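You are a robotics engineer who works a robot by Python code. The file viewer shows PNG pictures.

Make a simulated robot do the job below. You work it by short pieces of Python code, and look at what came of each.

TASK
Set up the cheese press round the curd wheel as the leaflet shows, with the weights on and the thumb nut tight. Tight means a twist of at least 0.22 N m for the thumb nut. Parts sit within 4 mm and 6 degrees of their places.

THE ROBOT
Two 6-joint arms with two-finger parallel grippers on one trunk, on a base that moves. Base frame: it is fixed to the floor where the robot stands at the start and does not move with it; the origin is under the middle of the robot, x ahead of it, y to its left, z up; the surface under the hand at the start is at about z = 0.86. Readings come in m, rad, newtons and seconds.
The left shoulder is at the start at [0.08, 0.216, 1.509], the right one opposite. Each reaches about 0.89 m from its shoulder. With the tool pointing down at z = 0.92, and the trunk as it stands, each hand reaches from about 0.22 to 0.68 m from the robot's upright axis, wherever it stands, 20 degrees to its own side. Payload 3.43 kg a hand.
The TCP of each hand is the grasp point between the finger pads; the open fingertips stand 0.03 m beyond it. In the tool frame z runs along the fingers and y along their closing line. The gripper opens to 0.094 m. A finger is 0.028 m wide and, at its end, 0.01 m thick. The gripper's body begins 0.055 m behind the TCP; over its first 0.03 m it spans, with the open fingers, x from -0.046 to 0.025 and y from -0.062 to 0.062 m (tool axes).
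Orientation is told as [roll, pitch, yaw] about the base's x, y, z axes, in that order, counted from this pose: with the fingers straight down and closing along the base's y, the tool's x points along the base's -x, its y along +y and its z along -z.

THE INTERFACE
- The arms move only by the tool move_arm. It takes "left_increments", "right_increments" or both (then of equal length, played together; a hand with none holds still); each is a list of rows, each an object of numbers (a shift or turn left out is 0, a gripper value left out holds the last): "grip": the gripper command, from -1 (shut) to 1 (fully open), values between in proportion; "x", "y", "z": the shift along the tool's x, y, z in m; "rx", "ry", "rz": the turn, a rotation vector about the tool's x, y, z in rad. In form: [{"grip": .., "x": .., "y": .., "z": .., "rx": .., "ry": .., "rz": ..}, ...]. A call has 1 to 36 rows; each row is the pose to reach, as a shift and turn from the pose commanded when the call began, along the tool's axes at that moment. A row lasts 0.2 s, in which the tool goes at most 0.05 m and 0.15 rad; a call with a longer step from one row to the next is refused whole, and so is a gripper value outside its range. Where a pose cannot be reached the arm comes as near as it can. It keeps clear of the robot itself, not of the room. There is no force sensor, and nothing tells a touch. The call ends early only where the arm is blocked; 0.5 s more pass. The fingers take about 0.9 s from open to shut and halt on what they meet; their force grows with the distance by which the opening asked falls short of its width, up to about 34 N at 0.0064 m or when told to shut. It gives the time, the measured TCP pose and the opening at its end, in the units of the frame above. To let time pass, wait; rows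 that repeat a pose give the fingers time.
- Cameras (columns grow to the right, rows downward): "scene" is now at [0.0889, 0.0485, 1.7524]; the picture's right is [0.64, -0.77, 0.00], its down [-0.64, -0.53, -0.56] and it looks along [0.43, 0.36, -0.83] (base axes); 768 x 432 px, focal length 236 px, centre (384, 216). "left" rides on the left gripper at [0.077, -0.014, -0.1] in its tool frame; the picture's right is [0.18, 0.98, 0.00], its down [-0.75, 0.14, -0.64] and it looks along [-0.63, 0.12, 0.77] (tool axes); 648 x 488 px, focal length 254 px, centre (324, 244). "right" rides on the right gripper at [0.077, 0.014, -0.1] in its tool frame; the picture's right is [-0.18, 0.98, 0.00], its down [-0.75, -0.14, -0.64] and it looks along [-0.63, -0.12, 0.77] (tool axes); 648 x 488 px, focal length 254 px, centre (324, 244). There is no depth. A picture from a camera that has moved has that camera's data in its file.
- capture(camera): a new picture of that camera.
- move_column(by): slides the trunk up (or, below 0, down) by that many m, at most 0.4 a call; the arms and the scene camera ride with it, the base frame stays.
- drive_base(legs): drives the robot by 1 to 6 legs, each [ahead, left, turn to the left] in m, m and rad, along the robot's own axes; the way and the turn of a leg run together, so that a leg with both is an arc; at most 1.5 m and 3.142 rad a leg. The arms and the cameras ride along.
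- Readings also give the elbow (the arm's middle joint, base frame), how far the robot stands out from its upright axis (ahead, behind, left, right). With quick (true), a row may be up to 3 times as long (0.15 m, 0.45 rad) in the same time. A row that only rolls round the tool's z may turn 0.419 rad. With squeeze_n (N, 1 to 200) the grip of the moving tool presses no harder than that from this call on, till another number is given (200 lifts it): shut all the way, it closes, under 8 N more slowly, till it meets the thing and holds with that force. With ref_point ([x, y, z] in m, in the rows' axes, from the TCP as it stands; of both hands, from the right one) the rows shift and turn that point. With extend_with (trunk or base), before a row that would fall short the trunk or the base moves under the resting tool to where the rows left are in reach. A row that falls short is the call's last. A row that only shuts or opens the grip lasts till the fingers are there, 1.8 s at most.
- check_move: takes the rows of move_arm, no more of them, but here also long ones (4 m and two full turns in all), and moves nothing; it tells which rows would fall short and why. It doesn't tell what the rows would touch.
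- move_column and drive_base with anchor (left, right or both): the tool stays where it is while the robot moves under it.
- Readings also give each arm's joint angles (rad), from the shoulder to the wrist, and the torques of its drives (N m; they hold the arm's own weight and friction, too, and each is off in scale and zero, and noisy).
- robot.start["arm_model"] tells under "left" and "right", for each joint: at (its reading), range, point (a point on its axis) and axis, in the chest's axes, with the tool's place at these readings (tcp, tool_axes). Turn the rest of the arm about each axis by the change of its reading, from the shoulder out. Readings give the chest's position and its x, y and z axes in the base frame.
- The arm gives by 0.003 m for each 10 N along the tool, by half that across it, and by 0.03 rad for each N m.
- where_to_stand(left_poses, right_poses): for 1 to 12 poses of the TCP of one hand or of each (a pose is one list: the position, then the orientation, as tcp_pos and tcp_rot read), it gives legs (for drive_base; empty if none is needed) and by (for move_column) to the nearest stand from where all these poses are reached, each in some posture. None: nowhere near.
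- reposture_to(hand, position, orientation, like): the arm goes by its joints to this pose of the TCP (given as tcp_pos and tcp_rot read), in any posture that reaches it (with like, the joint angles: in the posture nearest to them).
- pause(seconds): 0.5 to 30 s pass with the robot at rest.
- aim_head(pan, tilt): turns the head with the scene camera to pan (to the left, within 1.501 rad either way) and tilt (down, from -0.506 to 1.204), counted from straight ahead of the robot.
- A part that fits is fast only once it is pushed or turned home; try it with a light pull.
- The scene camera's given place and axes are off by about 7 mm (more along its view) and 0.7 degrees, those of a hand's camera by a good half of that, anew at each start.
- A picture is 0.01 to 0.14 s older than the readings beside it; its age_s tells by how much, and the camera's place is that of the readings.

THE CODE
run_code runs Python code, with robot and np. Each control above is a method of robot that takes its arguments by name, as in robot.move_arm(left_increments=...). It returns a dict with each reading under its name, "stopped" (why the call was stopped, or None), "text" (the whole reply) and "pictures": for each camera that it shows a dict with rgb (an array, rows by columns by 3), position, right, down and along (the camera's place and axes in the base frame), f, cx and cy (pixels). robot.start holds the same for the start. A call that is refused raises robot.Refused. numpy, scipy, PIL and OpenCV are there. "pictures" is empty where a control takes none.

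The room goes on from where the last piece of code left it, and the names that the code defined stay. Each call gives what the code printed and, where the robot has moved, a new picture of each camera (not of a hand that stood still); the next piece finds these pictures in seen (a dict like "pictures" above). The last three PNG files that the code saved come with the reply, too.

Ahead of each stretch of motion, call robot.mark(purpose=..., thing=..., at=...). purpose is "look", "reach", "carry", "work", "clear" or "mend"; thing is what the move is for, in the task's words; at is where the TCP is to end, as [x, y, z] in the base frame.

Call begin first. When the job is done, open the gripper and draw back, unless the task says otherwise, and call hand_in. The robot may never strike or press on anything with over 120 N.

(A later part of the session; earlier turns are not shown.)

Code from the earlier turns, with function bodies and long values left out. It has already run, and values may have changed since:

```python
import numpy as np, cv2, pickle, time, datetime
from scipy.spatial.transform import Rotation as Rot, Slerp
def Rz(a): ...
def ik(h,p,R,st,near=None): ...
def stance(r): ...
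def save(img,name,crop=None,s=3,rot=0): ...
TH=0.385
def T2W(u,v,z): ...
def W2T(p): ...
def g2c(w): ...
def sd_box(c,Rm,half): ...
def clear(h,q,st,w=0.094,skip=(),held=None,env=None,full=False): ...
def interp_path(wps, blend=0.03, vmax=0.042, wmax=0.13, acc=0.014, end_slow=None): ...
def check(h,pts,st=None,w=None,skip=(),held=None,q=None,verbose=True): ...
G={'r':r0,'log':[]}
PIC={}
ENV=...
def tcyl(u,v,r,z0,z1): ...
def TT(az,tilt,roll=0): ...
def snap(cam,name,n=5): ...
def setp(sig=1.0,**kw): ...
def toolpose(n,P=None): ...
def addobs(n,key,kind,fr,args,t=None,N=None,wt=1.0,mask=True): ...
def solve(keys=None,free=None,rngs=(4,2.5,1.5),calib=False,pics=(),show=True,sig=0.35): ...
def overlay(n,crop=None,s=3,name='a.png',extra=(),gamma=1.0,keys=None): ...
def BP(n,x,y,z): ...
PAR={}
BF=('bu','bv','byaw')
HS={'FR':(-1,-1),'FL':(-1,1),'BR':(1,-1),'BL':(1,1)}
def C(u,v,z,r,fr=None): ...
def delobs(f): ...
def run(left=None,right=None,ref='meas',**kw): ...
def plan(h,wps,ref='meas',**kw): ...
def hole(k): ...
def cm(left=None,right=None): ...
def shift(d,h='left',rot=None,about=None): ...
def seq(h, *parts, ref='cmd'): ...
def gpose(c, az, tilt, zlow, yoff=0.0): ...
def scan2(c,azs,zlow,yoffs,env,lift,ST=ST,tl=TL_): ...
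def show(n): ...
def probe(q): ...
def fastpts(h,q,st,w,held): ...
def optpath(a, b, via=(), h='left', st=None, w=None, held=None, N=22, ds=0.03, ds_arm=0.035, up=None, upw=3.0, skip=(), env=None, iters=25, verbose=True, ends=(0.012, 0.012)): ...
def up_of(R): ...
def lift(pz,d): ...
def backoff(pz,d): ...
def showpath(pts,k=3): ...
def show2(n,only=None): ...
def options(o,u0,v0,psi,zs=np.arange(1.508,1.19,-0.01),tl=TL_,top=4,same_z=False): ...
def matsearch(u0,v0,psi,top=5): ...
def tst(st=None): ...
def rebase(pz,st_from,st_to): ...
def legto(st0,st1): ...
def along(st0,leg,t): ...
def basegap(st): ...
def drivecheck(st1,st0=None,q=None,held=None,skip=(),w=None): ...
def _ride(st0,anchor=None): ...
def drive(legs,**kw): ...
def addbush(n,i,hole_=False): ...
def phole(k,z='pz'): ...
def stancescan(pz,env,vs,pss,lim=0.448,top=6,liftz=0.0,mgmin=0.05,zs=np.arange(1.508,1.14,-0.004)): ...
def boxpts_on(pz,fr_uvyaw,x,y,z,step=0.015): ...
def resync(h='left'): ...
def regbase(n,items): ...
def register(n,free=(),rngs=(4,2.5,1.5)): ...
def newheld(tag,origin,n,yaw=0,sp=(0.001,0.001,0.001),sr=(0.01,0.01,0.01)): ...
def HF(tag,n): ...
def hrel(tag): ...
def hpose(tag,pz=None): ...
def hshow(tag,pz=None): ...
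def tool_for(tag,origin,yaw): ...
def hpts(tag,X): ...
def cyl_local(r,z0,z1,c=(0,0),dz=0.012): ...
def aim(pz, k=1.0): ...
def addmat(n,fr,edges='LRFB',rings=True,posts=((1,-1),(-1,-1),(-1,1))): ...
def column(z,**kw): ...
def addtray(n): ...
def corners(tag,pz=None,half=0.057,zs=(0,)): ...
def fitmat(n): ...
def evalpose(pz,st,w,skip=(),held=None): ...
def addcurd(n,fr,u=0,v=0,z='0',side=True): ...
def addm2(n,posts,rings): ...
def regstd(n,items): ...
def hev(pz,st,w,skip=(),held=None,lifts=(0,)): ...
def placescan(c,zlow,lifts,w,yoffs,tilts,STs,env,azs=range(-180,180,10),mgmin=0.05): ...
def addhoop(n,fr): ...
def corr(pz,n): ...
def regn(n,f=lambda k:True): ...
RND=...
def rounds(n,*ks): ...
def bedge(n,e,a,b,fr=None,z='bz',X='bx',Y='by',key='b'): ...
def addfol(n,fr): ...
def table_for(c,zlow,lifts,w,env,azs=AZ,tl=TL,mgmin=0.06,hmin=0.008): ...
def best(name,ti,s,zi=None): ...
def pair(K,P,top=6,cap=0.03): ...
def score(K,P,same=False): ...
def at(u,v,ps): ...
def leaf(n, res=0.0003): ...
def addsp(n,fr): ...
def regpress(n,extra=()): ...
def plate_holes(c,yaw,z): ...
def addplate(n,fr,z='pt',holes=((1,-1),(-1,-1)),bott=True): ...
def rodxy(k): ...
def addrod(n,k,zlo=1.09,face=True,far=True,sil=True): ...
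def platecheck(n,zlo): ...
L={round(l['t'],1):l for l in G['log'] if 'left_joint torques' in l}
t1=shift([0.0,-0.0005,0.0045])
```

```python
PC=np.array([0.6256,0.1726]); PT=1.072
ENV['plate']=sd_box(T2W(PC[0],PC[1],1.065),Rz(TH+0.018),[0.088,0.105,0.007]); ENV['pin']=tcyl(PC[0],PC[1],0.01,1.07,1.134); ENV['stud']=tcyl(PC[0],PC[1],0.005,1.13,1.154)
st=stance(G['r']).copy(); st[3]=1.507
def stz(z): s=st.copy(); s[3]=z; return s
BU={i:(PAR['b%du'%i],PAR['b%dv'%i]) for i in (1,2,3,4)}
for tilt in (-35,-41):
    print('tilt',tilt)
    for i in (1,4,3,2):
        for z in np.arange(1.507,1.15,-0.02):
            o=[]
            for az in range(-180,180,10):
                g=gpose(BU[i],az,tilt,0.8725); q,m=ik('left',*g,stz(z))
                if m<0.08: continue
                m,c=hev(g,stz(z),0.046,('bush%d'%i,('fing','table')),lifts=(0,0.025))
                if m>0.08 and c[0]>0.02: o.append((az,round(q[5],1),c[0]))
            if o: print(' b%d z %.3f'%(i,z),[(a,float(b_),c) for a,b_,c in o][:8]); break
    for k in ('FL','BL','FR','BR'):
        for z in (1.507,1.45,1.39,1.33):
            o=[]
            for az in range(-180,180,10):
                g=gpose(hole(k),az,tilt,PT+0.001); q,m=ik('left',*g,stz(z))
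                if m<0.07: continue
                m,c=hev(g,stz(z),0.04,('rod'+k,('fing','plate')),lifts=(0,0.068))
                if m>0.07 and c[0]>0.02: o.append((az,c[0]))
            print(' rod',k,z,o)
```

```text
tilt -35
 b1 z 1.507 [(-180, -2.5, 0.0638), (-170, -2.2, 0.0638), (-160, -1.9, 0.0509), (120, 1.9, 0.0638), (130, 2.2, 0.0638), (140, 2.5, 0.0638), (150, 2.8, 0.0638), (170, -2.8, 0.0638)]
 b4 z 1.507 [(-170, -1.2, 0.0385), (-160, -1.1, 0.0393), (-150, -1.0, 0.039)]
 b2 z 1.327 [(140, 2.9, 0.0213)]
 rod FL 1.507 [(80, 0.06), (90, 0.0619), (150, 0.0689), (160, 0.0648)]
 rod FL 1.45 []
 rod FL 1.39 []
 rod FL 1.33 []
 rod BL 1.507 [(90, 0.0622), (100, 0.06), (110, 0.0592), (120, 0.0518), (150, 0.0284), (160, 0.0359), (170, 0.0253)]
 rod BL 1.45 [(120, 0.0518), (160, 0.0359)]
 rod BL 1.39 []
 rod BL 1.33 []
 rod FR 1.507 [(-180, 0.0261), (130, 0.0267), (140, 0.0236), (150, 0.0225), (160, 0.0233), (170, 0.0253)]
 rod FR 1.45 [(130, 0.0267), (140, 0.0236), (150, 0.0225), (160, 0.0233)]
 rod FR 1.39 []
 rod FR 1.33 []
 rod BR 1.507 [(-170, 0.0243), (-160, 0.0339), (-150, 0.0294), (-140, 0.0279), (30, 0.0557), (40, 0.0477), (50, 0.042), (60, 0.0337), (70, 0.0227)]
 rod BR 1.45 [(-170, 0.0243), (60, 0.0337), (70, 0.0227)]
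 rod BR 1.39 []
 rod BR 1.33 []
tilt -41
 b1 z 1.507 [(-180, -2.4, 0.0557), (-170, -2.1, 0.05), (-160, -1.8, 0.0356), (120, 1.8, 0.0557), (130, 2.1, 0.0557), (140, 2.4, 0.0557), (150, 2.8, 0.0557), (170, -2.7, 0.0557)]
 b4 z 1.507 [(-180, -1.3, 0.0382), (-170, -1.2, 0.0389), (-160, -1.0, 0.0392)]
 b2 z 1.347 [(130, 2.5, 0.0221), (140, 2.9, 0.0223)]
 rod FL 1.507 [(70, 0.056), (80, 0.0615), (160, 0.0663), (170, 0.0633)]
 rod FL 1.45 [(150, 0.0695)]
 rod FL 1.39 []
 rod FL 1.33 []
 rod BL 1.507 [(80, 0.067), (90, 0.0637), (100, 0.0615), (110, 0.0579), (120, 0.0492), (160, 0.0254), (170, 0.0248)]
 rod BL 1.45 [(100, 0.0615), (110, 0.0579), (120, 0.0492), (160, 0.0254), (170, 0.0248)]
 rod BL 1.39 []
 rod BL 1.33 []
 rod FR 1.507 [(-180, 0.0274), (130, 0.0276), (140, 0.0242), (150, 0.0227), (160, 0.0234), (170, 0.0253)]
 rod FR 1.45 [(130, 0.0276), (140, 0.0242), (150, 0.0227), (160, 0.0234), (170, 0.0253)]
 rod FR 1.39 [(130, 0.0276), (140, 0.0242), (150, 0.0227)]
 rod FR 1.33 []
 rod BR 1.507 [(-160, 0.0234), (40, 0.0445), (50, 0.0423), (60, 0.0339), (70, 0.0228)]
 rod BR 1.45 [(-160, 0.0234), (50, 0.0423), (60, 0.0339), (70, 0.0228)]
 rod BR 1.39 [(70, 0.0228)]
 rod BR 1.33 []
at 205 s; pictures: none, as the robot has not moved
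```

```python
for i in (3,2,4):
  for tilt in (-25,-35,-42,25,35):
    o=[]
    for z in np.arange(1.507,1.15,-0.03):
        for az in range(-180,180,10):
            g=gpose(BU[i],az,tilt,0.8725); q,m=ik('left',*g,stz(z))
            if m<0.07: continue
            cl=clear('left',q,stz(z),0.046,('bush%d'%i,('fing','table')),full=True)
            big_=[c for c in cl if c[1]!='fing'][0]; fi=[c for c in cl if c[1]=='fing'][0]
            o.append((min(big_[0],0.03)+min(fi[0],0.012)+z*0.01,round(z,3),az,round(float(q[5]),1),big_,fi))
    print(i,tilt,[x[1:] for x in sorted(o,reverse=True)[:2]])
```

```text
3 -25 [(np.float64(1.477), 50, 1.3, (0.0119, 'cam', 'plate'), (0.0019, 'fing', 'base')), (np.float64(1.447), 50, 1.4, (0.0119, 'cam', 'plate'), (0.0019, 'fing', 'base'))]
3 -35 [(np.float64(1.327), 20, 1.0, (0.0231, 'cam', 'plate'), (0.0106, 'fing', 'base')), (np.float64(1.387), 30, 1.0, (0.0251, 'cam', 'plate'), (0.0066, 'fing', 'base'))]
3 -42 [(np.float64(1.327), 30, 1.1, (0.0418, 'cam', 'plate'), (0.007, 'fing', 'base')), (np.float64(1.387), 40, 1.2, (0.0417, 'cam', 'plate'), (0.0039, 'fing', 'base'))]
3 25 [(np.float64(1.387), -170, -2.4, (0.0168, 'fore', 'plate'), (0.0158, 'fing', 'base')), (np.float64(1.387), -160, -2.2, (0.0159, 'fore', 'plate'), (0.0109, 'fing', 'base'))]
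3 35 [(np.float64(1.327), -160, -2.2, (0.0277, 'fore', 'plate'), (0.0106, 'fing', 'base')), (np.float64(1.387), -150, -2.1, (0.0301, 'body', 'rodBL'), (0.0066, 'fing', 'base'))]
2 -25 [(np.float64(1.207), 120, 2.5, (0.0088, 'cam', 'wall'), (0.0213, 'fing', 'wall')), (np.float64(1.177), 120, 2.6, (0.0088, 'cam', 'wall'), (0.0213, 'fing', 'wall'))]
2 -35 [(np.float64(1.177), 160, -2.9, (0.0312, 'cam', 'wall'), (0.0213, 'fing', 'red')), (np.float64(1.327), 140, 2.9, (0.0264, 'cam', 'wall'), (0.0213, 'fing', 'red'))]
2 -42 [(np.float64(1.357), 140, 2.8, (0.0412, 'cam', 'wall'), (0.0225, 'fing', 'red')), (np.float64(1.327), 140, 2.9, (0.0412, 'cam', 'wall'), (0.0225, 'fing', 'red'))]
2 25 [(np.float64(1.177), -20, 0.2, (0.0257, 'fore', 'plate'), (0.021, 'fing', 'red')), (np.float64(1.207), -20, 0.2, (0.0236, 'fore', 'plate'), (0.021, 'fing', 'red'))]
2 35 [(np.float64(1.327), -30, 0.0, (0.0323, 'body', 'wall'), (0.0211, 'fing', 'red')), (np.float64(1.297), -30, 0.0, (0.0323, 'body', 'wall'), (0.0211, 'fing', 'red'))]
4 -25 [(np.float64(1.507), -70, 0.1, (0.036, 'body', 'base'), (0.0426, 'fing', 'black')), (np.float64(1.507), -80, -0.0, (0.0444, 'body', 'base'), (0.0457, 'fing', 'black'))]
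4 -35 [(np.float64(1.507), -130, -0.7, (0.0595, 'body', 'stand'), (0.0364, 'fing', 'stand')), (np.float64(1.507), -140, -0.8, (0.0638, 'body', 'table'), (0.0383, 'fing', 'stand'))]
4 -42 [(np.float64(1.507), -140, -0.8, (0.0543, 'body', 'table'), (0.0375, 'fing', 'stand')), (np.float64(1.507), -150, -0.9, (0.0547, 'body', 'table'), (0.039, 'fing', 'stand'))]
4 25 [(np.float64(1.507), 80, 2.8, (0.0533, 'body', 'cup'), (0.0473, 'fing', 'stand')), (np.float64(1.507), 70, 2.7, (0.0527, 'body', 'cup'), (0.0426, 'fing', 'stand'))]
4 35 [(np.float64(1.507), 50, 2.4, (0.0601, 'body', 'cup'), (0.0364, 'fing', 'stand')), (np.float64(1.507), 40, 2.3, (0.0719, 'body', 'cup'), (0.0383, 'fing', 'stand'))]
at 205 s; pictures: none, as the robot has not moved
```

```python
src='''
BH=0.0227
def gbush(i,az,tilt=-35,zlow=0.8725): return gpose((PAR['b%du'%i],PAR['b%dv'%i]),az,tilt,zlow)
def withgrip(pts,f):
    return [(p,R,f(W2T(p),i)) for i,(p,R,g) in enumerate(pts)]
def path(start,wps,**kw): return interp_path([(start[0],start[1],None)]+[(np.array(w[0],float),)+tuple(w[1:]) for w in wps],**kw)
def tilted(az,tilt,dirdeg,extra):
    # grasp orientation leaned by a further angle toward dirdeg
    d=np.radians(dirdeg); return Rot.from_rotvec(np.radians(extra)*T2W(np.sin(d),-np.cos(d),0)).as_matrix()@TT(az,tilt)
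'''
open('lib11.py','a').write(src); exec(src)
g1=gbush(1,125); print(hev(g1,st,0.046,('bush1',('fing','table')),lifts=(0,0.03)),ik('left',*g1,st)[0])
a0=shift([0,0,-0.0015]); a1=(a0[0]-a0[1][:,2]*0.03+[0,0,0.018],a0[1])
via=[(T2W(0.74,0.28,1.19),TT(100,-38)),(T2W(0.86,0.36,1.05),TT(120,-35))]
wp=optpath(a1,lift(g1,0.035),via=via,w=0.046,ds=0.03,iters=40,st=st)
pts=[(a0[0],a0[1],None),(a0[0],a0[1],g2c(0.046))]+path(a0,[a1+(None,0.02)]+wp+[lift(g1,0.010)+(None,0.015)],blend=0.015)
pts=[pts[0]]+withgrip(pts[1:],lambda p,i:g2c(0.046))
check('left',pts[3:],skip=('bush1',)); showpath(pts,2); cm(pts)
```

```text
(0.17, (0.0638, 'body', 'table')) [ 1.2836  0.551   0.6657  0.5616 -0.8275  2.0846]
optpath it 4 cost 2.64 len 0.46
left rows 16 joint margin (0.079, 2, array([ 0.8582,  0.2535,  2.0505,  0.5836, -1.9279,  2.4118])) max dq (0.18, 12) 
  clear [(0.0136, 'fing', 'pin', 0), (0.017, 'fing', 'stud', 0), (0.0225, 'fing', 'table', 15), (0.0314, 'fing', 'rodBL', 5), (0.0556, 'fing', 'plate', 6)]
    [0.628 0.183 1.131] lean  35 toward  -98, cam side  -98
    [0.629 0.188 1.145] lean  35 toward  -98, cam side  -98
    [0.632 0.21  1.176] lean  35 toward -100, cam side  -98
    [0.677 0.259 1.187] lean  36 toward  -91, cam side  -90
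    [0.748 0.292 1.173] lean  38 toward  -78, cam side  -78
    [0.799 0.318 1.118] lean  37 toward  -71, cam side  -70
    [0.841 0.343 1.055] lean  35 toward  -64, cam side  -63
    [0.883 0.366 0.991] lean  35 toward  -59, cam side  -58
    [0.913 0.381 0.941] lean  35 toward  -55, cam side  -55
    [0.915 0.382 0.915] lean  35 toward  -55, cam side  -55
    [0.915 0.382 0.915] lean  35 toward  -55, cam side  -55
every row is in reach
at 205 s; pictures: scene
```

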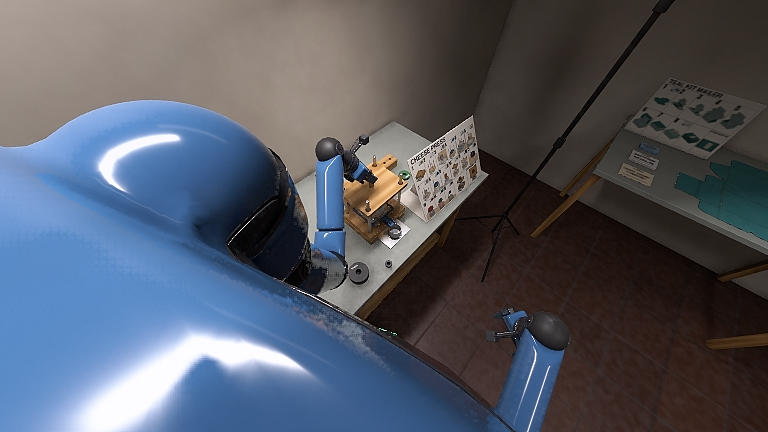

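```python
robot.mark(purpose='reach',thing='bushing',at=[float(x) for x in g1[0]])
r=run(left=pts)
snap('left','l67'); n='l67'
src='''
def bushobs(n,key,fr,u,v,z0,mask=False,arcs=((-45,45),(135,225)),az=0):
    for j,(a,b) in enumerate(arcs): addobs(n,key+'o%d'%j,'circ',fr,(u,v,z0+'+BH_-0.0005','bsR'),(az+a,az+b),N=14,mask=mask)
    addobs(n,key+'i','circ',fr,(u,v,z0+'+BH_-0.0003','bsi'),N=24,mask=mask,wt=0.5)
'''
open('lib11.py','a').write(src); exec(src); setp(BH_=(0.0227,0.0003))
addobs(n,'b1','circ',None,RND['b1'],mask=False); rounds(n,'b2','b3','red'); regn(n)
p,R=toolpose(n); print('to go, tool axes mm',R.T@(g1[0]-p)*1000,'table',W2T(g1[0]-p)*1000)
overlay(n,(0,0,648,300),2,'a.png'); overlay(n,(270,140,390,250),9,'b.png',gamma=0.6)
snap('scene','s8'); save(PIC['s8'],'c.png',(320,130,440,260),8)
```

```text
left T [0.9132 0.3829 0.9148] vs aim mm [-1.6  0.4 -0.3] vs cmd [-1.6  0.4 -0.3] rot mrad [4.6 0.2 0.1] w 0.0466 chest z 1.5062 t 210.8
registered l67 64 edges, med 0.33 [0.5, 0.2, 0.0, 0.3, -0.2, 1.8] bad []
to go, tool axes mm [-4.7463 -0.5866  8.5107] table [ 1.0394 -0.4392 -9.6969]
at 211 s; pictures: scene, left, a.png, b.png, c.png
```

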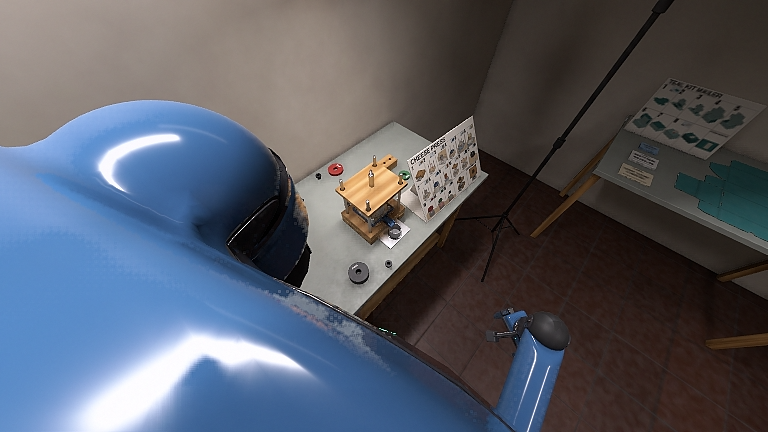

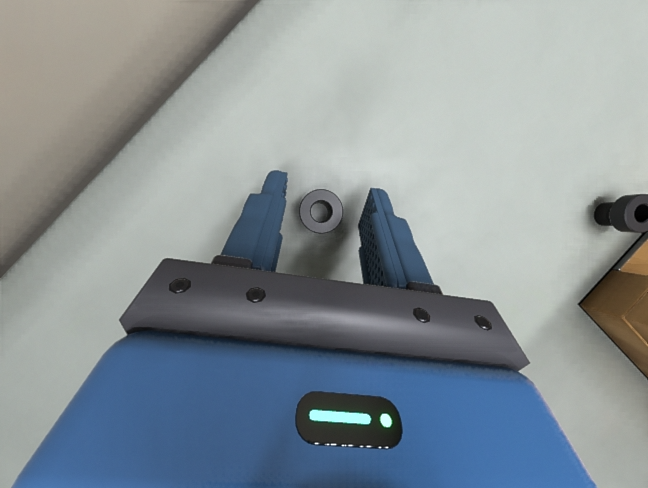

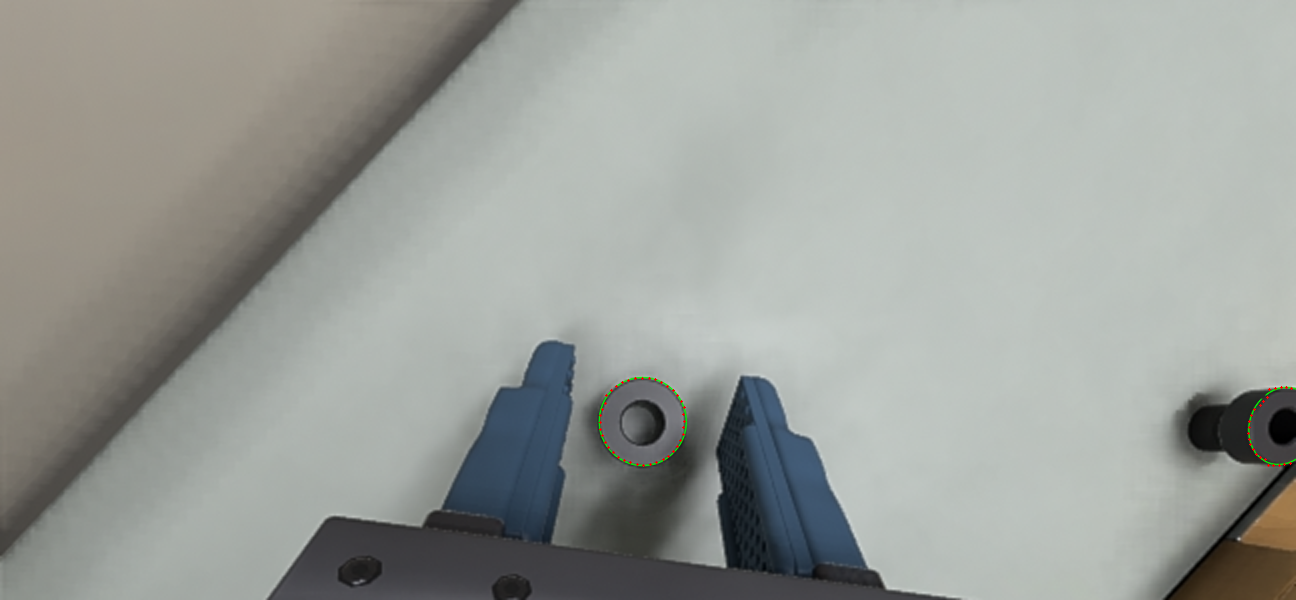

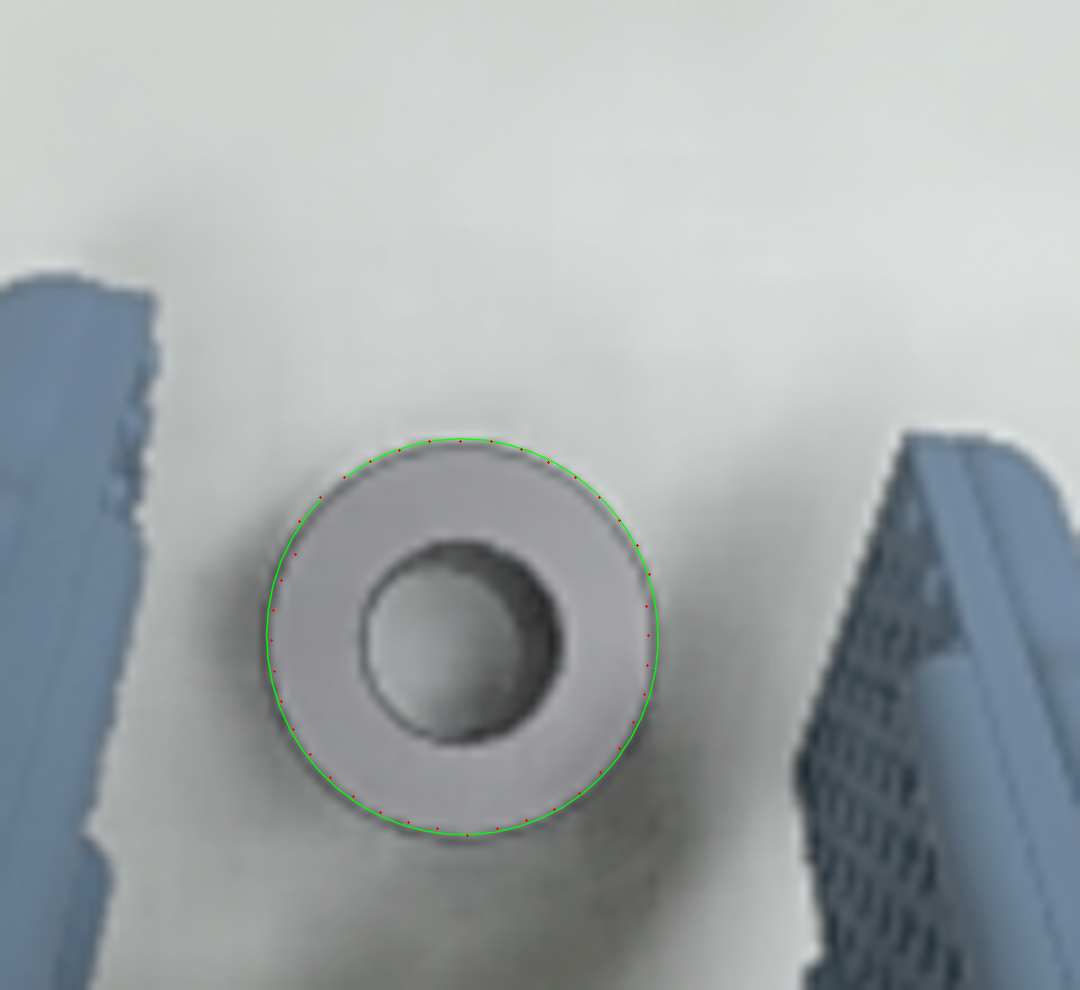

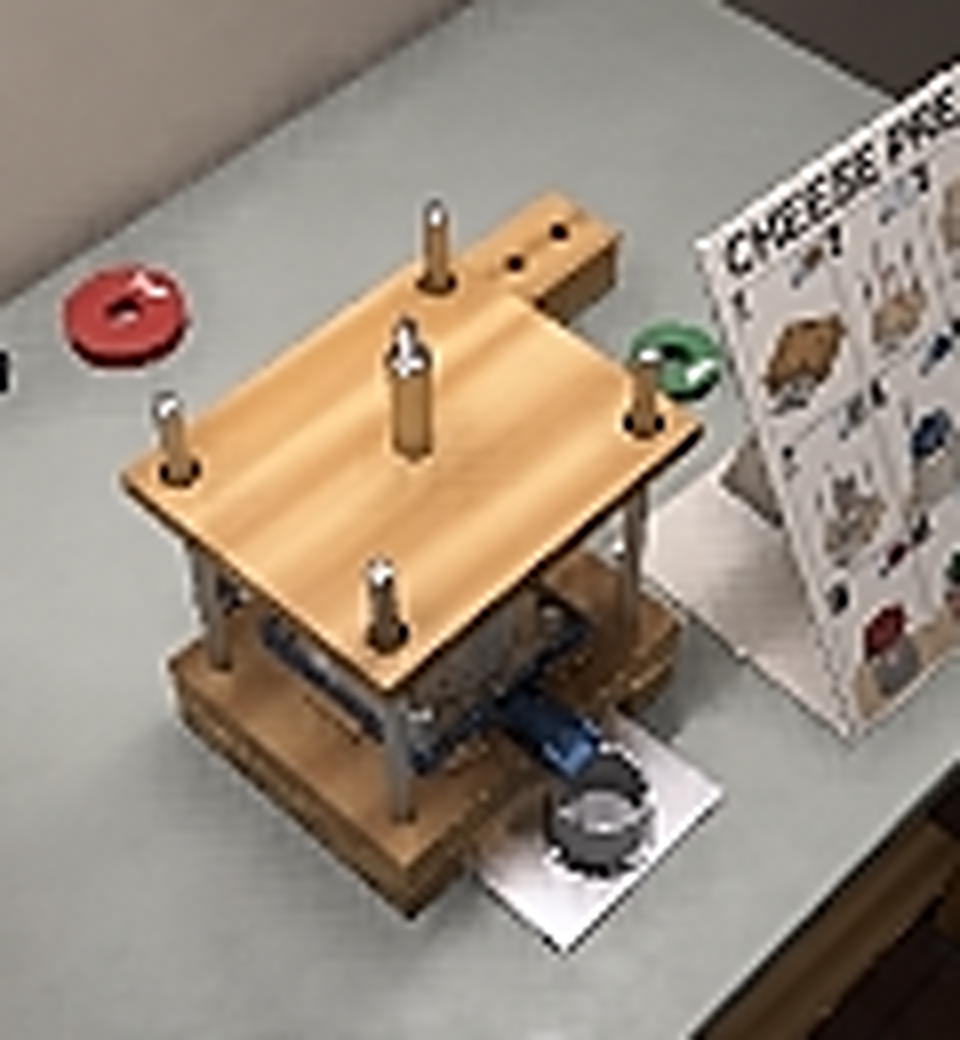

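```python
t=corr(g1,n)
r=run(left=seq('left',('m',[t+(None,0.005)],{}),('g',-1.0)))
snap('left','l68'); n='l68'
setp(bso=(0.0140,0.0005),bsi2=(0.0071,0.0005),bsi=(0.0065,0.0004))
src='''
def heldbush(n,tag,az,keys='oib'):
    fr=HF(tag,n)
    if 'o' in keys:
        for j,(a,b) in enumerate(((-50,50),(130,230))): addobs(n,'u_o%d'%j,'circ',fr,(0,0,'BH_-0.0005','bso'),(a,b),N=16,mask=False)
    if 'i' in keys: addobs(n,'u_i','circ',fr,(0,0,'BH_','bsi2'),N=28,mask=False)
    if 'b' in keys: addobs(n,'u_b','circ',fr,(0,0,0.0005,'bsi'),(20,160),N=14,mask=False)
'''
open('lib11.py','a').write(src); exec(src)
for i in range(6): setp(**{n+'_%d'%i:(PAR['l67_%d'%i]*0.5,0.0005 if i<3 else 0.001)})
newheld('U1',BU[1]+(PAR['tz'],),n,np.radians(125),sp=(0.001,0.001,0.0008),sr=(0.01,0.01,0))
heldbush(n,'U1',0); solve(lambda k:k[0]==n and k[1][:2]=='u_',free=['U1'+k for k in 'xyzab']+['bso','bsi2','bsi'],rngs=(2.5,1.2,0.8)); hshow('U1',n)
overlay(n,(280,165,370,255),11,'a.png',gamma=0.7)
```

```text
left T [0.9146 0.381  0.9054] vs aim mm [-1.2 -1.  -0. ] vs cmd [-1.2 -1.  -0. ] rot mrad [ 2.1 -0.1 -3. ] w 0.0265 chest z 1.5062 t 212.5
edges 71 median |res| px 0.30 bad: []
U1a=-0.0036(8.1)  U1b=-0.0104(6.0)  U1x=-0.0184(0.5)  U1y=0.0001(0.2)  U1z=0.0421(0.7)  bsi=0.0067(0.2)  bsi2=0.0074(0.1)  bso=0.0138(0.1)
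U1 origin [0.9201 0.3734 0.8603] axis lean (u,v) mrad [  3.  -10.6] yaw 2.1817
at 213 s; pictures: scene, left, a.png
```

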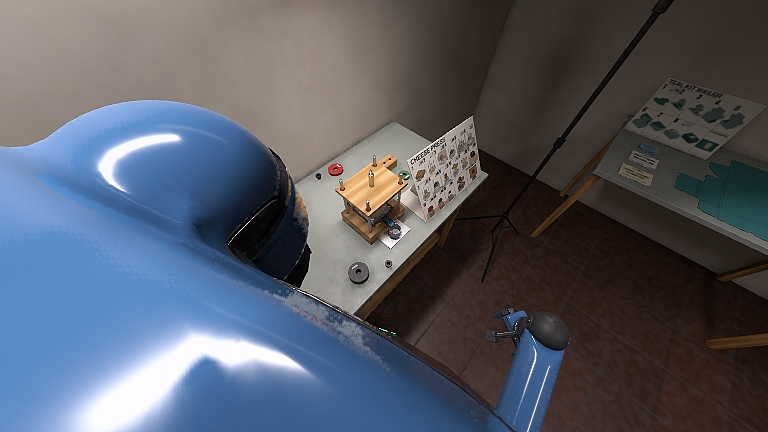

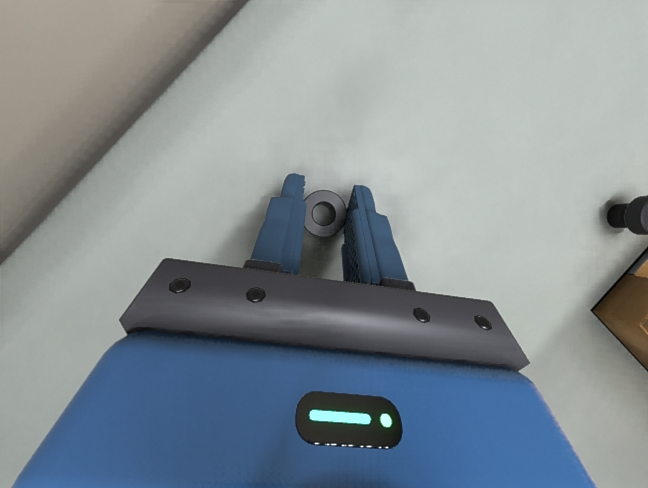

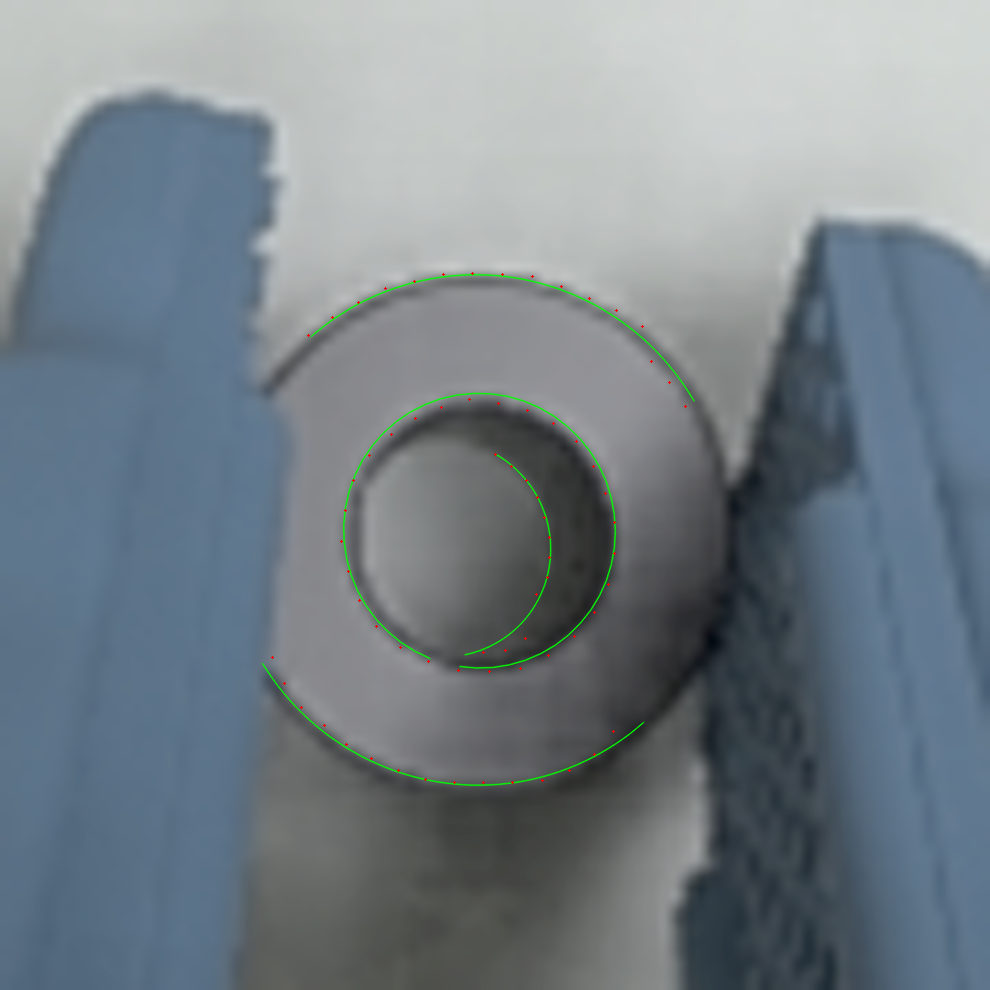

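```python
src='''
def upright(tag,n):
    setp(**{tag+'a':(0.,0.004),tag+'b':(0.,0.004)}); solve(lambda k:k[0]==n and k[1][:2]=='u_',free=[tag+k for k in 'xyzab'],rngs=(1.2,0.8),show=False)
RZ=1.1204
def bushpose(tag,k,az,z): return tool_for(tag,tuple(hole(k))+(z,),np.radians(az))
'''
open('lib11.py','a').write(src); exec(src)
PAR['bsi2']=0.0073; upright('U1',n); hshow('U1',n); ENV.pop('bush1',None); resync()
bL_=cyl_local(0.0138,0.0143,0.0227); bL_=np.vstack([bL_,cyl_local(0.0088,0,0.0143)]); held=hpts('U1',bL_)
b=bushpose('U1','FL',85,1.061); bT=bushpose('U1','FL',85,RZ+0.006)
for az in (75,80,85,90,95): print(az,hev(bushpose('U1','FL',az,1.061),st,0.04,('rodFL',('fing','plate')),lifts=(0,0.03,0.066,0.08)))
a1=lift(G['cmd']['left'],0.025)
via=[(T2W(0.82,0.39,1.08),TT(110,-37)),(T2W(0.66,0.33,1.19),TT(90,-42))]
wp=optpath(a1,lift(bT,0.012),via=via,held=held,w=0.0265,up=up_of(b[1]),upw=0.5,ds=0.028,iters=50,st=st)
pts=plan('left',[a1+(None,0.02)]+wp+[bT+(None,0.008)],blend=0.012)
mg,cl,dq,q=check('left',pts[1:-2],held=held,w=0.0265); showpath(pts,2); cm(pts)
```

```text
U1 origin [0.9203 0.3733 0.8604] axis lean (u,v) mrad [-0.7 -2.7] yaw 2.1817
75 (0.003, (0.0595, 'fing', 'spacer'))
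80 (0.038, (0.0599, 'fing', 'spacer'))
85 (0.071, (0.0606, 'fing', 'spacer'))
90 (0.101, (0.0617, 'fing', 'spacer'))
95 (0.08, (0.063, 'fing', 'spacer'))
optpath it 3 cost 2.66 len 0.47
left rows 13 joint margin (0.083, 12, array([ 0.7669,  0.0438,  2.3437,  0.5209, -1.9245,  2.5136])) max dq (0.26, 0) 
  clear [(0.0192, 'held', 'rodFL', 12), (0.028, 'fing', 'rodBL', 8), (0.0311, 'fing', 'plate', 6), (0.0317, 'fing', 'rodFL', 12), (0.0326, 'held', 'plate', 7)]
    [0.915 0.381 0.921] lean  35 toward  -55, cam side  -55
    [0.883 0.375 0.961] lean  35 toward  -61, cam side  -60
    [0.825 0.363 1.015] lean  36 toward  -71, cam side  -68
    [0.766 0.35  1.068] lean  37 toward  -81, cam side  -75
    [0.708 0.332 1.121] lean  38 toward  -88, cam side  -83
    [0.649 0.307 1.169] lean  39 toward  -92, cam side  -90
    [0.585 0.275 1.192] lean  38 toward  -92, cam side  -94
    [0.557 0.265 1.179] lean  35 toward  -95, cam side  -95
    [0.557 0.265 1.171] lean  35 toward  -95, cam side  -95
every row is in reach
at 213 s; pictures: scene
```

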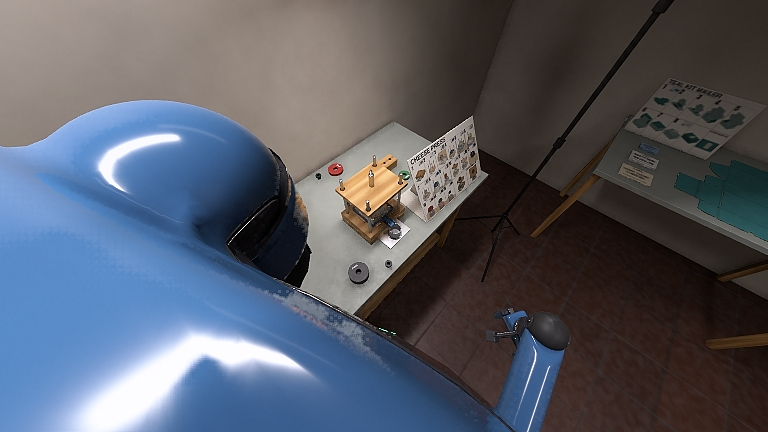

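```python
azB=90; b=bushpose('U1','FL',azB,1.061); bT=bushpose('U1','FL',azB,RZ+0.006)
wp=optpath(a1,lift(bT,0.012),via=via,held=held,w=0.0265,up=up_of(b[1]),upw=0.5,ds=0.032,iters=50,st=st)
pts=plan('left',[a1+(None,0.02)]+wp+[bT+(None,0.008)],blend=0.012)
mg,cl,dq,q=check('left',pts[1:-2],held=held,w=0.0265); assert mg>0.05 and cl>0.015
robot.mark(purpose='carry',thing='bushing',at=[float(x) for x in b[0]])
r=run(left=pts); hshow('U1')
snap('left','l69'); n='l69'
setp(p2u=(PC[0],0.0008),p2v=(PC[1],0.0008),p2y=(0.018,0.004),p2z=(1.072,0.0007)); P2=('p2u','p2v','p2y')
def exP(): return [('line',P2,x) for x in (('-px','-py','p2z','px','-py','p2z'),('-px','py','p2z','px','py','p2z'),('-px','-py','p2z','-px','py','p2z'),('px','-py','p2z','px','py','p2z'))]+[C('%d*phx'%sx,'%d*phy'%sy,'p2z','phr',P2) for sx in (1,-1) for sy in (1,-1)]+[C(*rodxy(k),'rz','rr',BF) for k in HS]+[C(0,0,'p2z+pinz-pz','pinr',P2)]
overlay(n,(0,0,648,300),2,'a.png',extra=exP()); overlay(n,(280,165,370,255),11,'b.png',gamma=0.7,extra=[C(*rodxy('FL'),'rz','rr-rc',BF),C(0,0,0,'bsi',HF('U1',n))])
```

```text
optpath it 8 cost 2.81 len 0.48
left rows 13 joint margin (0.121, 12, array([ 0.741 ,  0.0213,  2.3676,  0.4578, -1.8865,  2.5813])) max dq (0.26, 0) 
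  clear [(0.0184, 'held', 'rodFL', 12), (0.0307, 'fing', 'rodFL', 12), (0.0317, 'fing', 'rodBL', 8), (0.0323, 'held', 'rodBL', 8), (0.0341, 'held', 'table', 0)]
left T [0.555  0.2643 1.1719] vs aim mm [-1.2 -1.   0.5] vs cmd [-1.2 -1.   0.5] rot mrad [2.1 0.4 3.7] w 0.0265 chest z 1.5062 t 216.4
U1 origin [0.5549 0.255  1.1269] axis lean (u,v) mrad [ 0.4 -2.1] yaw 1.5745
at 216 s; pictures: scene, left, a.png, b.png
```

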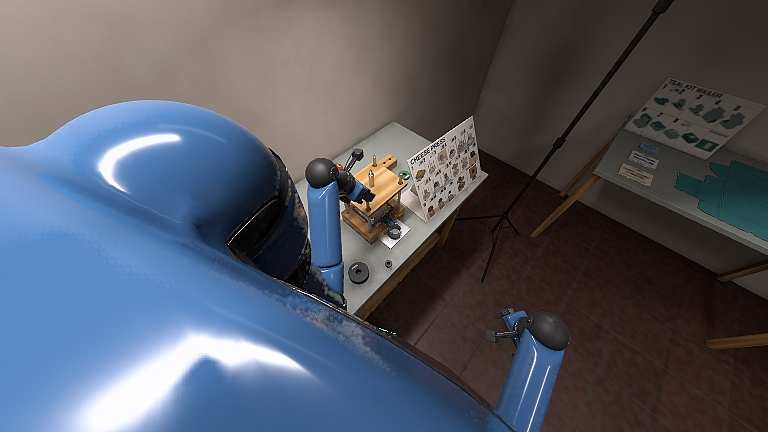

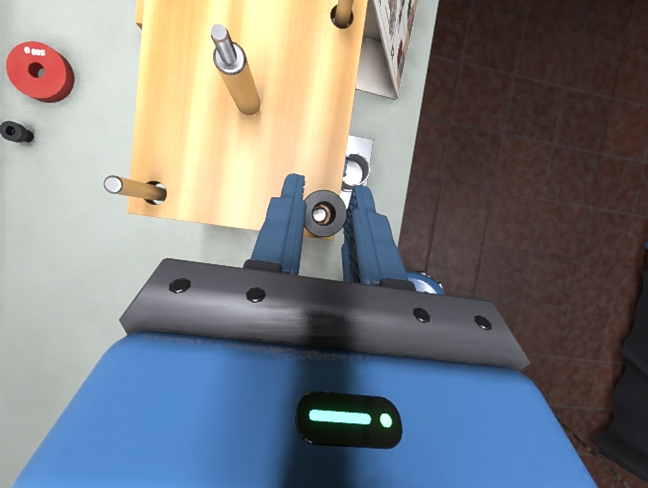

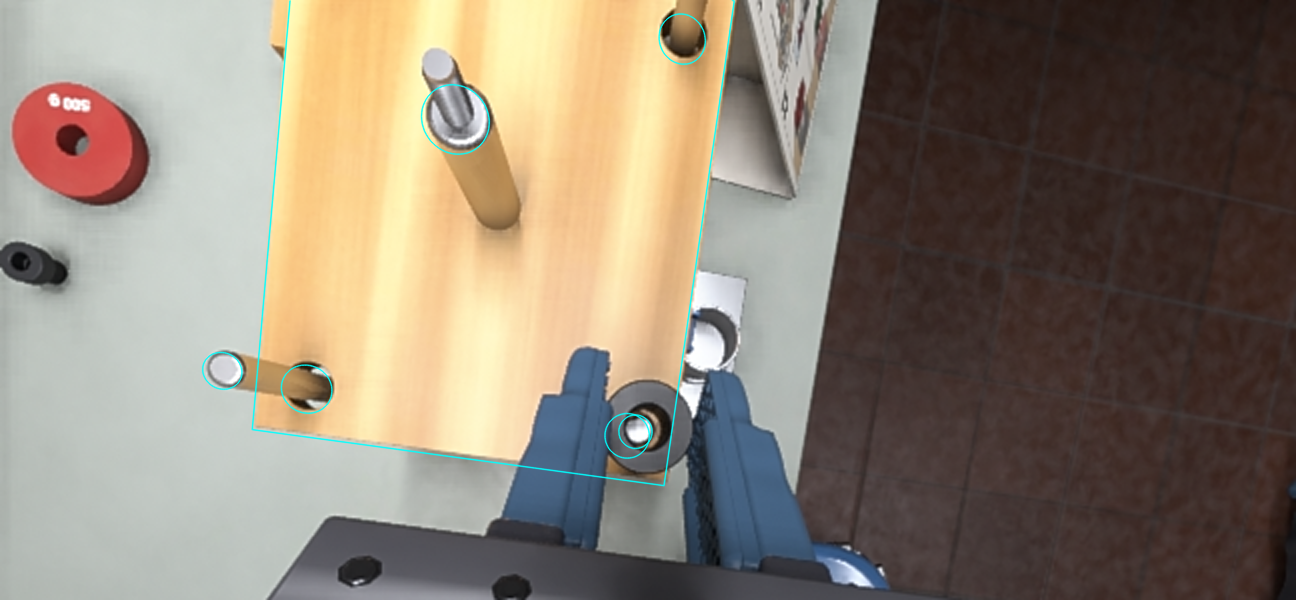

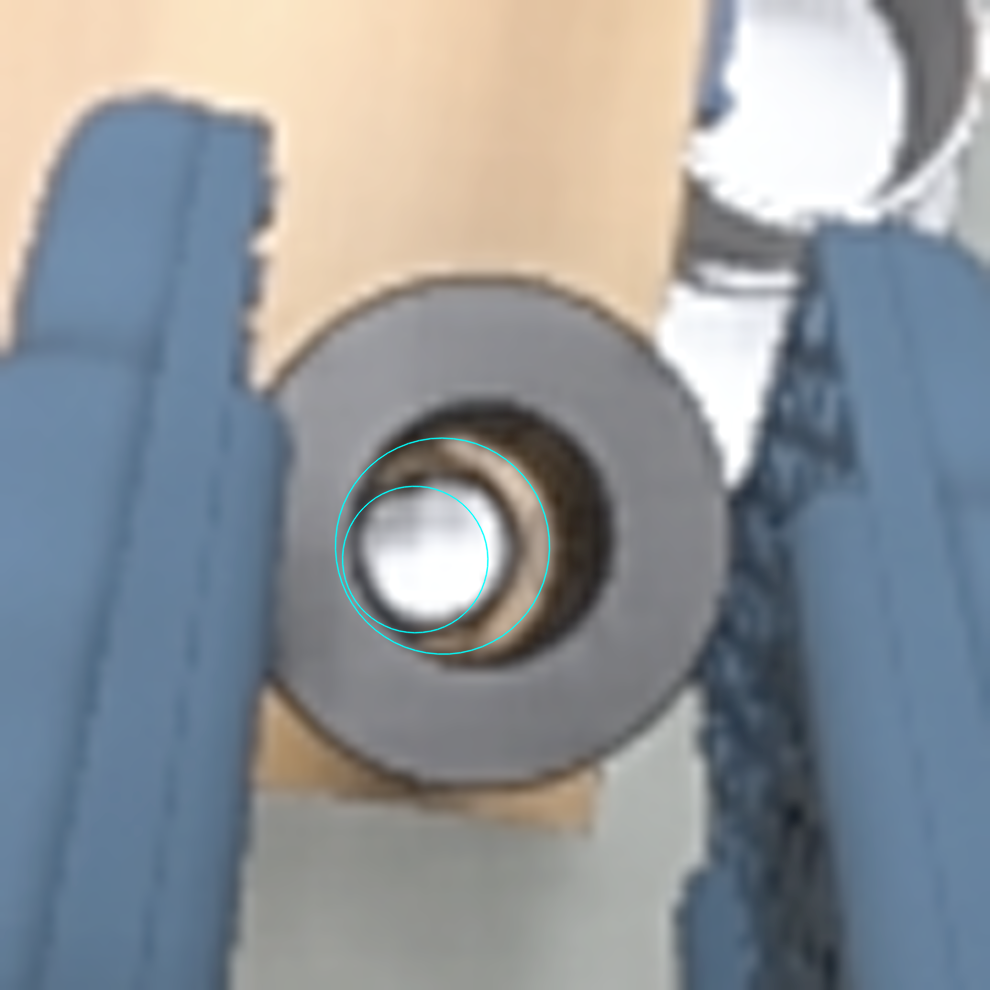

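```python
src='''
def regplate(n,rods,edges,holes=(),extra=()):
    rounds(n,*extra)
    for k in rods: addrod(n,k,1.085,face=False)
    for e,a,b in edges: bedge(n,e,a,b,P2,'p2z','px','py','P')
    for k in holes: addobs(n,'Ph'+k,'arc',P2,('%d*phx'%HS[k][0],'%d*phy'%HS[k][1],'p2z','phr'),(-100,100))
    for i in range(6): setp(**{n+'_%d'%i:(0.,0.001 if i<3 else 0.002)})
def pinobs(n,zlo=0.0):
    for s in (1,-1):
        addobs(n,'Pp%d'%s,'sil',P2,(0,0,'pinr','p2z+%f'%zlo,'p2z+pinz-pz',s),(0.1,0.9)); addobs(n,'Ps%d'%s,'sil',P2,(0,0,'str_','p2z+pinz-pz+0.008','p2z+stz-pz',s),(0.1,0.9))
    addobs(n,'Pst','arc',P2,(0,0,'p2z+stz-pz-0.0005','str_'),(110,250),N=12)
def boreoffset(n,tag,px,z=RZ,r=0.0047):
    X=BP(n,px[0],px[1],z); setp(qu=(X[0],0.001),qv=(X[1],0.001),qr=(r,0.0004))
    addobs(n,'q','circ',None,('qu','qv',z,'qr'),N=24,mask=False); solve(lambda k:k==(n,'q'),free=['qu','qv','qr'],rngs=(1.2,0.8),show=False)
    o=hpose(tag,n)[0]; d=np.array([PAR['qu'],PAR['qv']])-o[:2]; print('target at %.4f %.4f r %.4f; held origin'%(PAR['qu'],PAR['qv'],PAR['qr']),o,'to go mm',d*1000,'(click only',(X[:2]-o[:2])*1000,')'); return d,o
'''
open('lib11.py','a').write(src); exec(src)
regplate(n,('BL',),(('B',-0.05,0.07),('L',0.0,0.085),('F',-0.07,0.03)),holes=('BL','FR'),extra=('red','b2')); pinobs(n)
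addobs(n,'RFLf','circ',BF,rodxy('FL')+('rz','rr-rc'),N=24,mask=False)
for s in (1,-1): addobs(n,'RFRs%d'%s,'sil',BF,rodxy('FR')+('rr',1.08,1.10,s))
solve(lambda k:k[0]==n,free=['p2u','p2v','p2y','p2z'],pics=[n],rngs=(3,2,1.2)); print([round(PAR[n+'_%d'%i]*1000,1) for i in range(6)])
heldbush(n,'U1',0); upright('U1',n)
d,o=boreoffset(n,'U1',(280+432/11,165+551/11)); print(hole('FL'))
overlay(n,(90,0,400,260),4,'a.png')
```

```text
edges 327 median |res| px 0.18 bad: []
p2u=0.6256(0.1)  p2v=0.1719(0.1)  p2y=0.0197(1.0)  p2z=1.0718(0.2)
[0.6, 1.3, -0.5, 1.2, 3.0, -2.4]
target at 0.5560 0.2562 r 0.0043; held origin [0.5559 0.2563 1.128 ] to go mm [ 0.1184 -0.0749] (click only [ 0.1951 -0.0028] )
[0.5561 0.2559]
at 216 s; pictures: a.png
```

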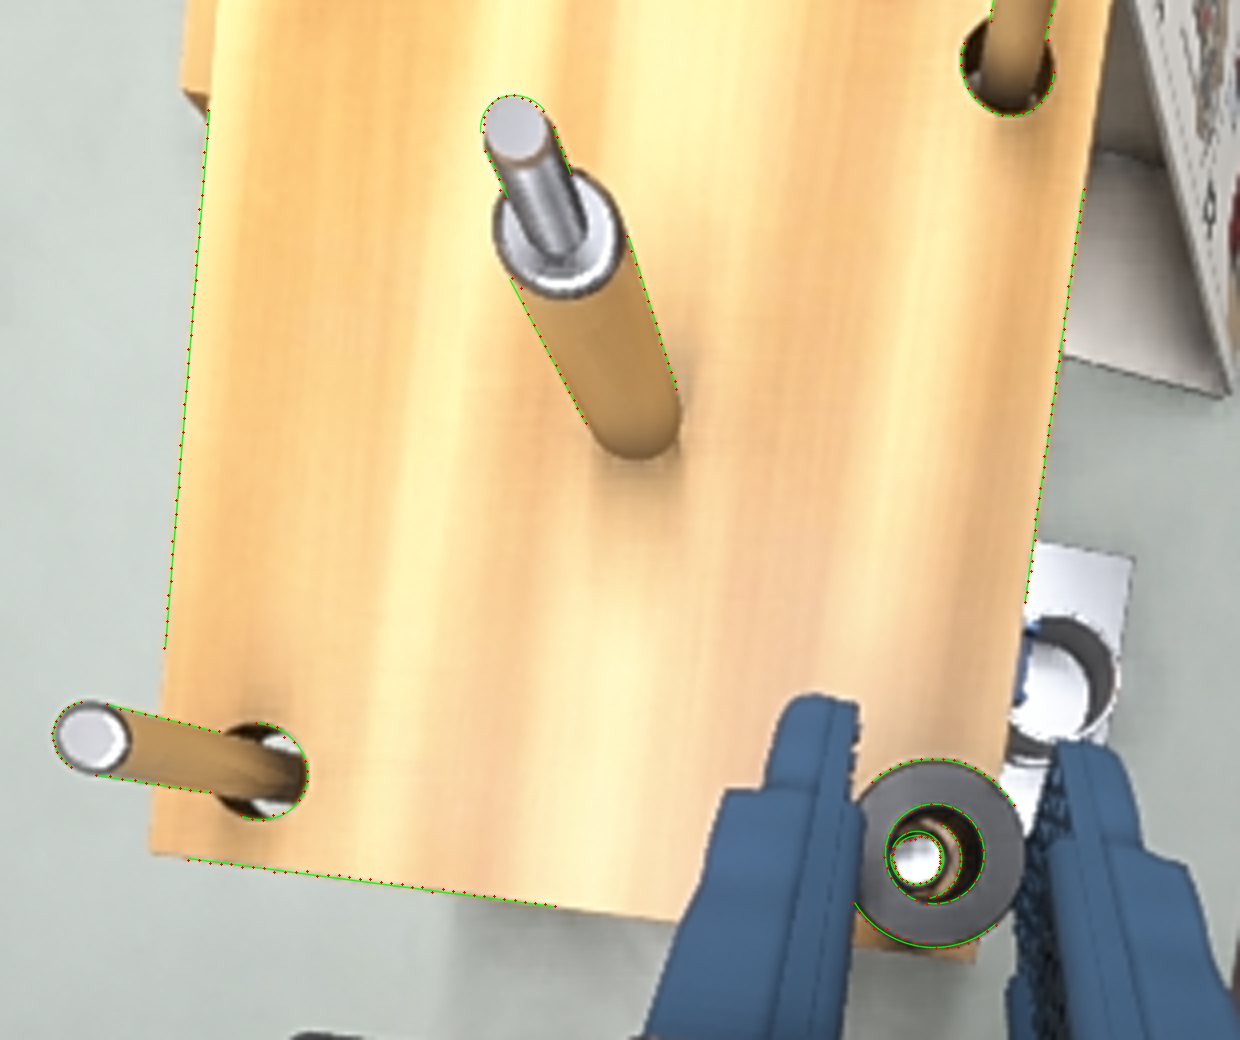

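```python
src='''
def platehole(k): return np.array([PAR['p2u'],PAR['p2v']])+Rz(PAR['p2y'])[:2,:2]@[HS[k][0]*PAR['phx'],HS[k][1]*PAR['phy']]
def tq(): print('torques',G['r']['left_joint torques'],'before',G['log'][-2]['left_joint torques'])
'''
open('lib11.py','a').write(src); exec(src)
t0=shift([d[0],d[1],1.114-1.1275]); t1=shift([d[0],d[1],1.076-1.1275])
r=run(left=plan('left',[t0+(None,0.004),t1+(None,0.011)],blend=0.002)); hshow('U1'); tq()
snap('left','l70'); n='l70'
regplate(n,('BL',),(('B',-0.02,0.07),('L',0.0,0.085),('F',-0.03,0.03)),holes=('BL',),extra=('red',)); pinobs(n); delobs(lambda k:k[0]==n and k[1][:2]=='Ps')
regn(n); heldbush(n,'U1',0,'o'); upright('U1',n); hshow('U1',n); o=hpose('U1',n)[0]; print('hole',platehole('FL'),'to go mm',(platehole('FL')-o[:2])*1000)
overlay(n,(0,0,420,270),3,'a.png')
```

```text
left T [0.5564 0.2642 1.1209] vs aim mm [ 0.2 -1.1  1. ] vs cmd [ 0.2 -1.1  1. ] rot mrad [2.1 0.4 3.7] w 0.0265 chest z 1.5062 t 218.3
U1 origin [0.5563 0.255  1.0776] axis lean (u,v) mrad [ 1.9 -0.4] yaw 1.5745
torques [-0.68, 6.46, 0.02, 6.33, 0.26, 0.31, 0.03] before [-0.76, 6.84, -0.15, 5.64, 0.2, 0.28, 0.07]
registered l70 259 edges, med 0.12 [-0.2, 1.0, -0.9, 1.7, 2.8, -2.7] bad []
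U1 origin [0.5563 0.2558 1.0752] axis lean (u,v) mrad [ 3.9 -4.8] yaw 1.5728
hole [0.5559 0.2556] to go mm [-0.4055 -0.1594]
at 218 s; pictures: scene, left, a.png
```

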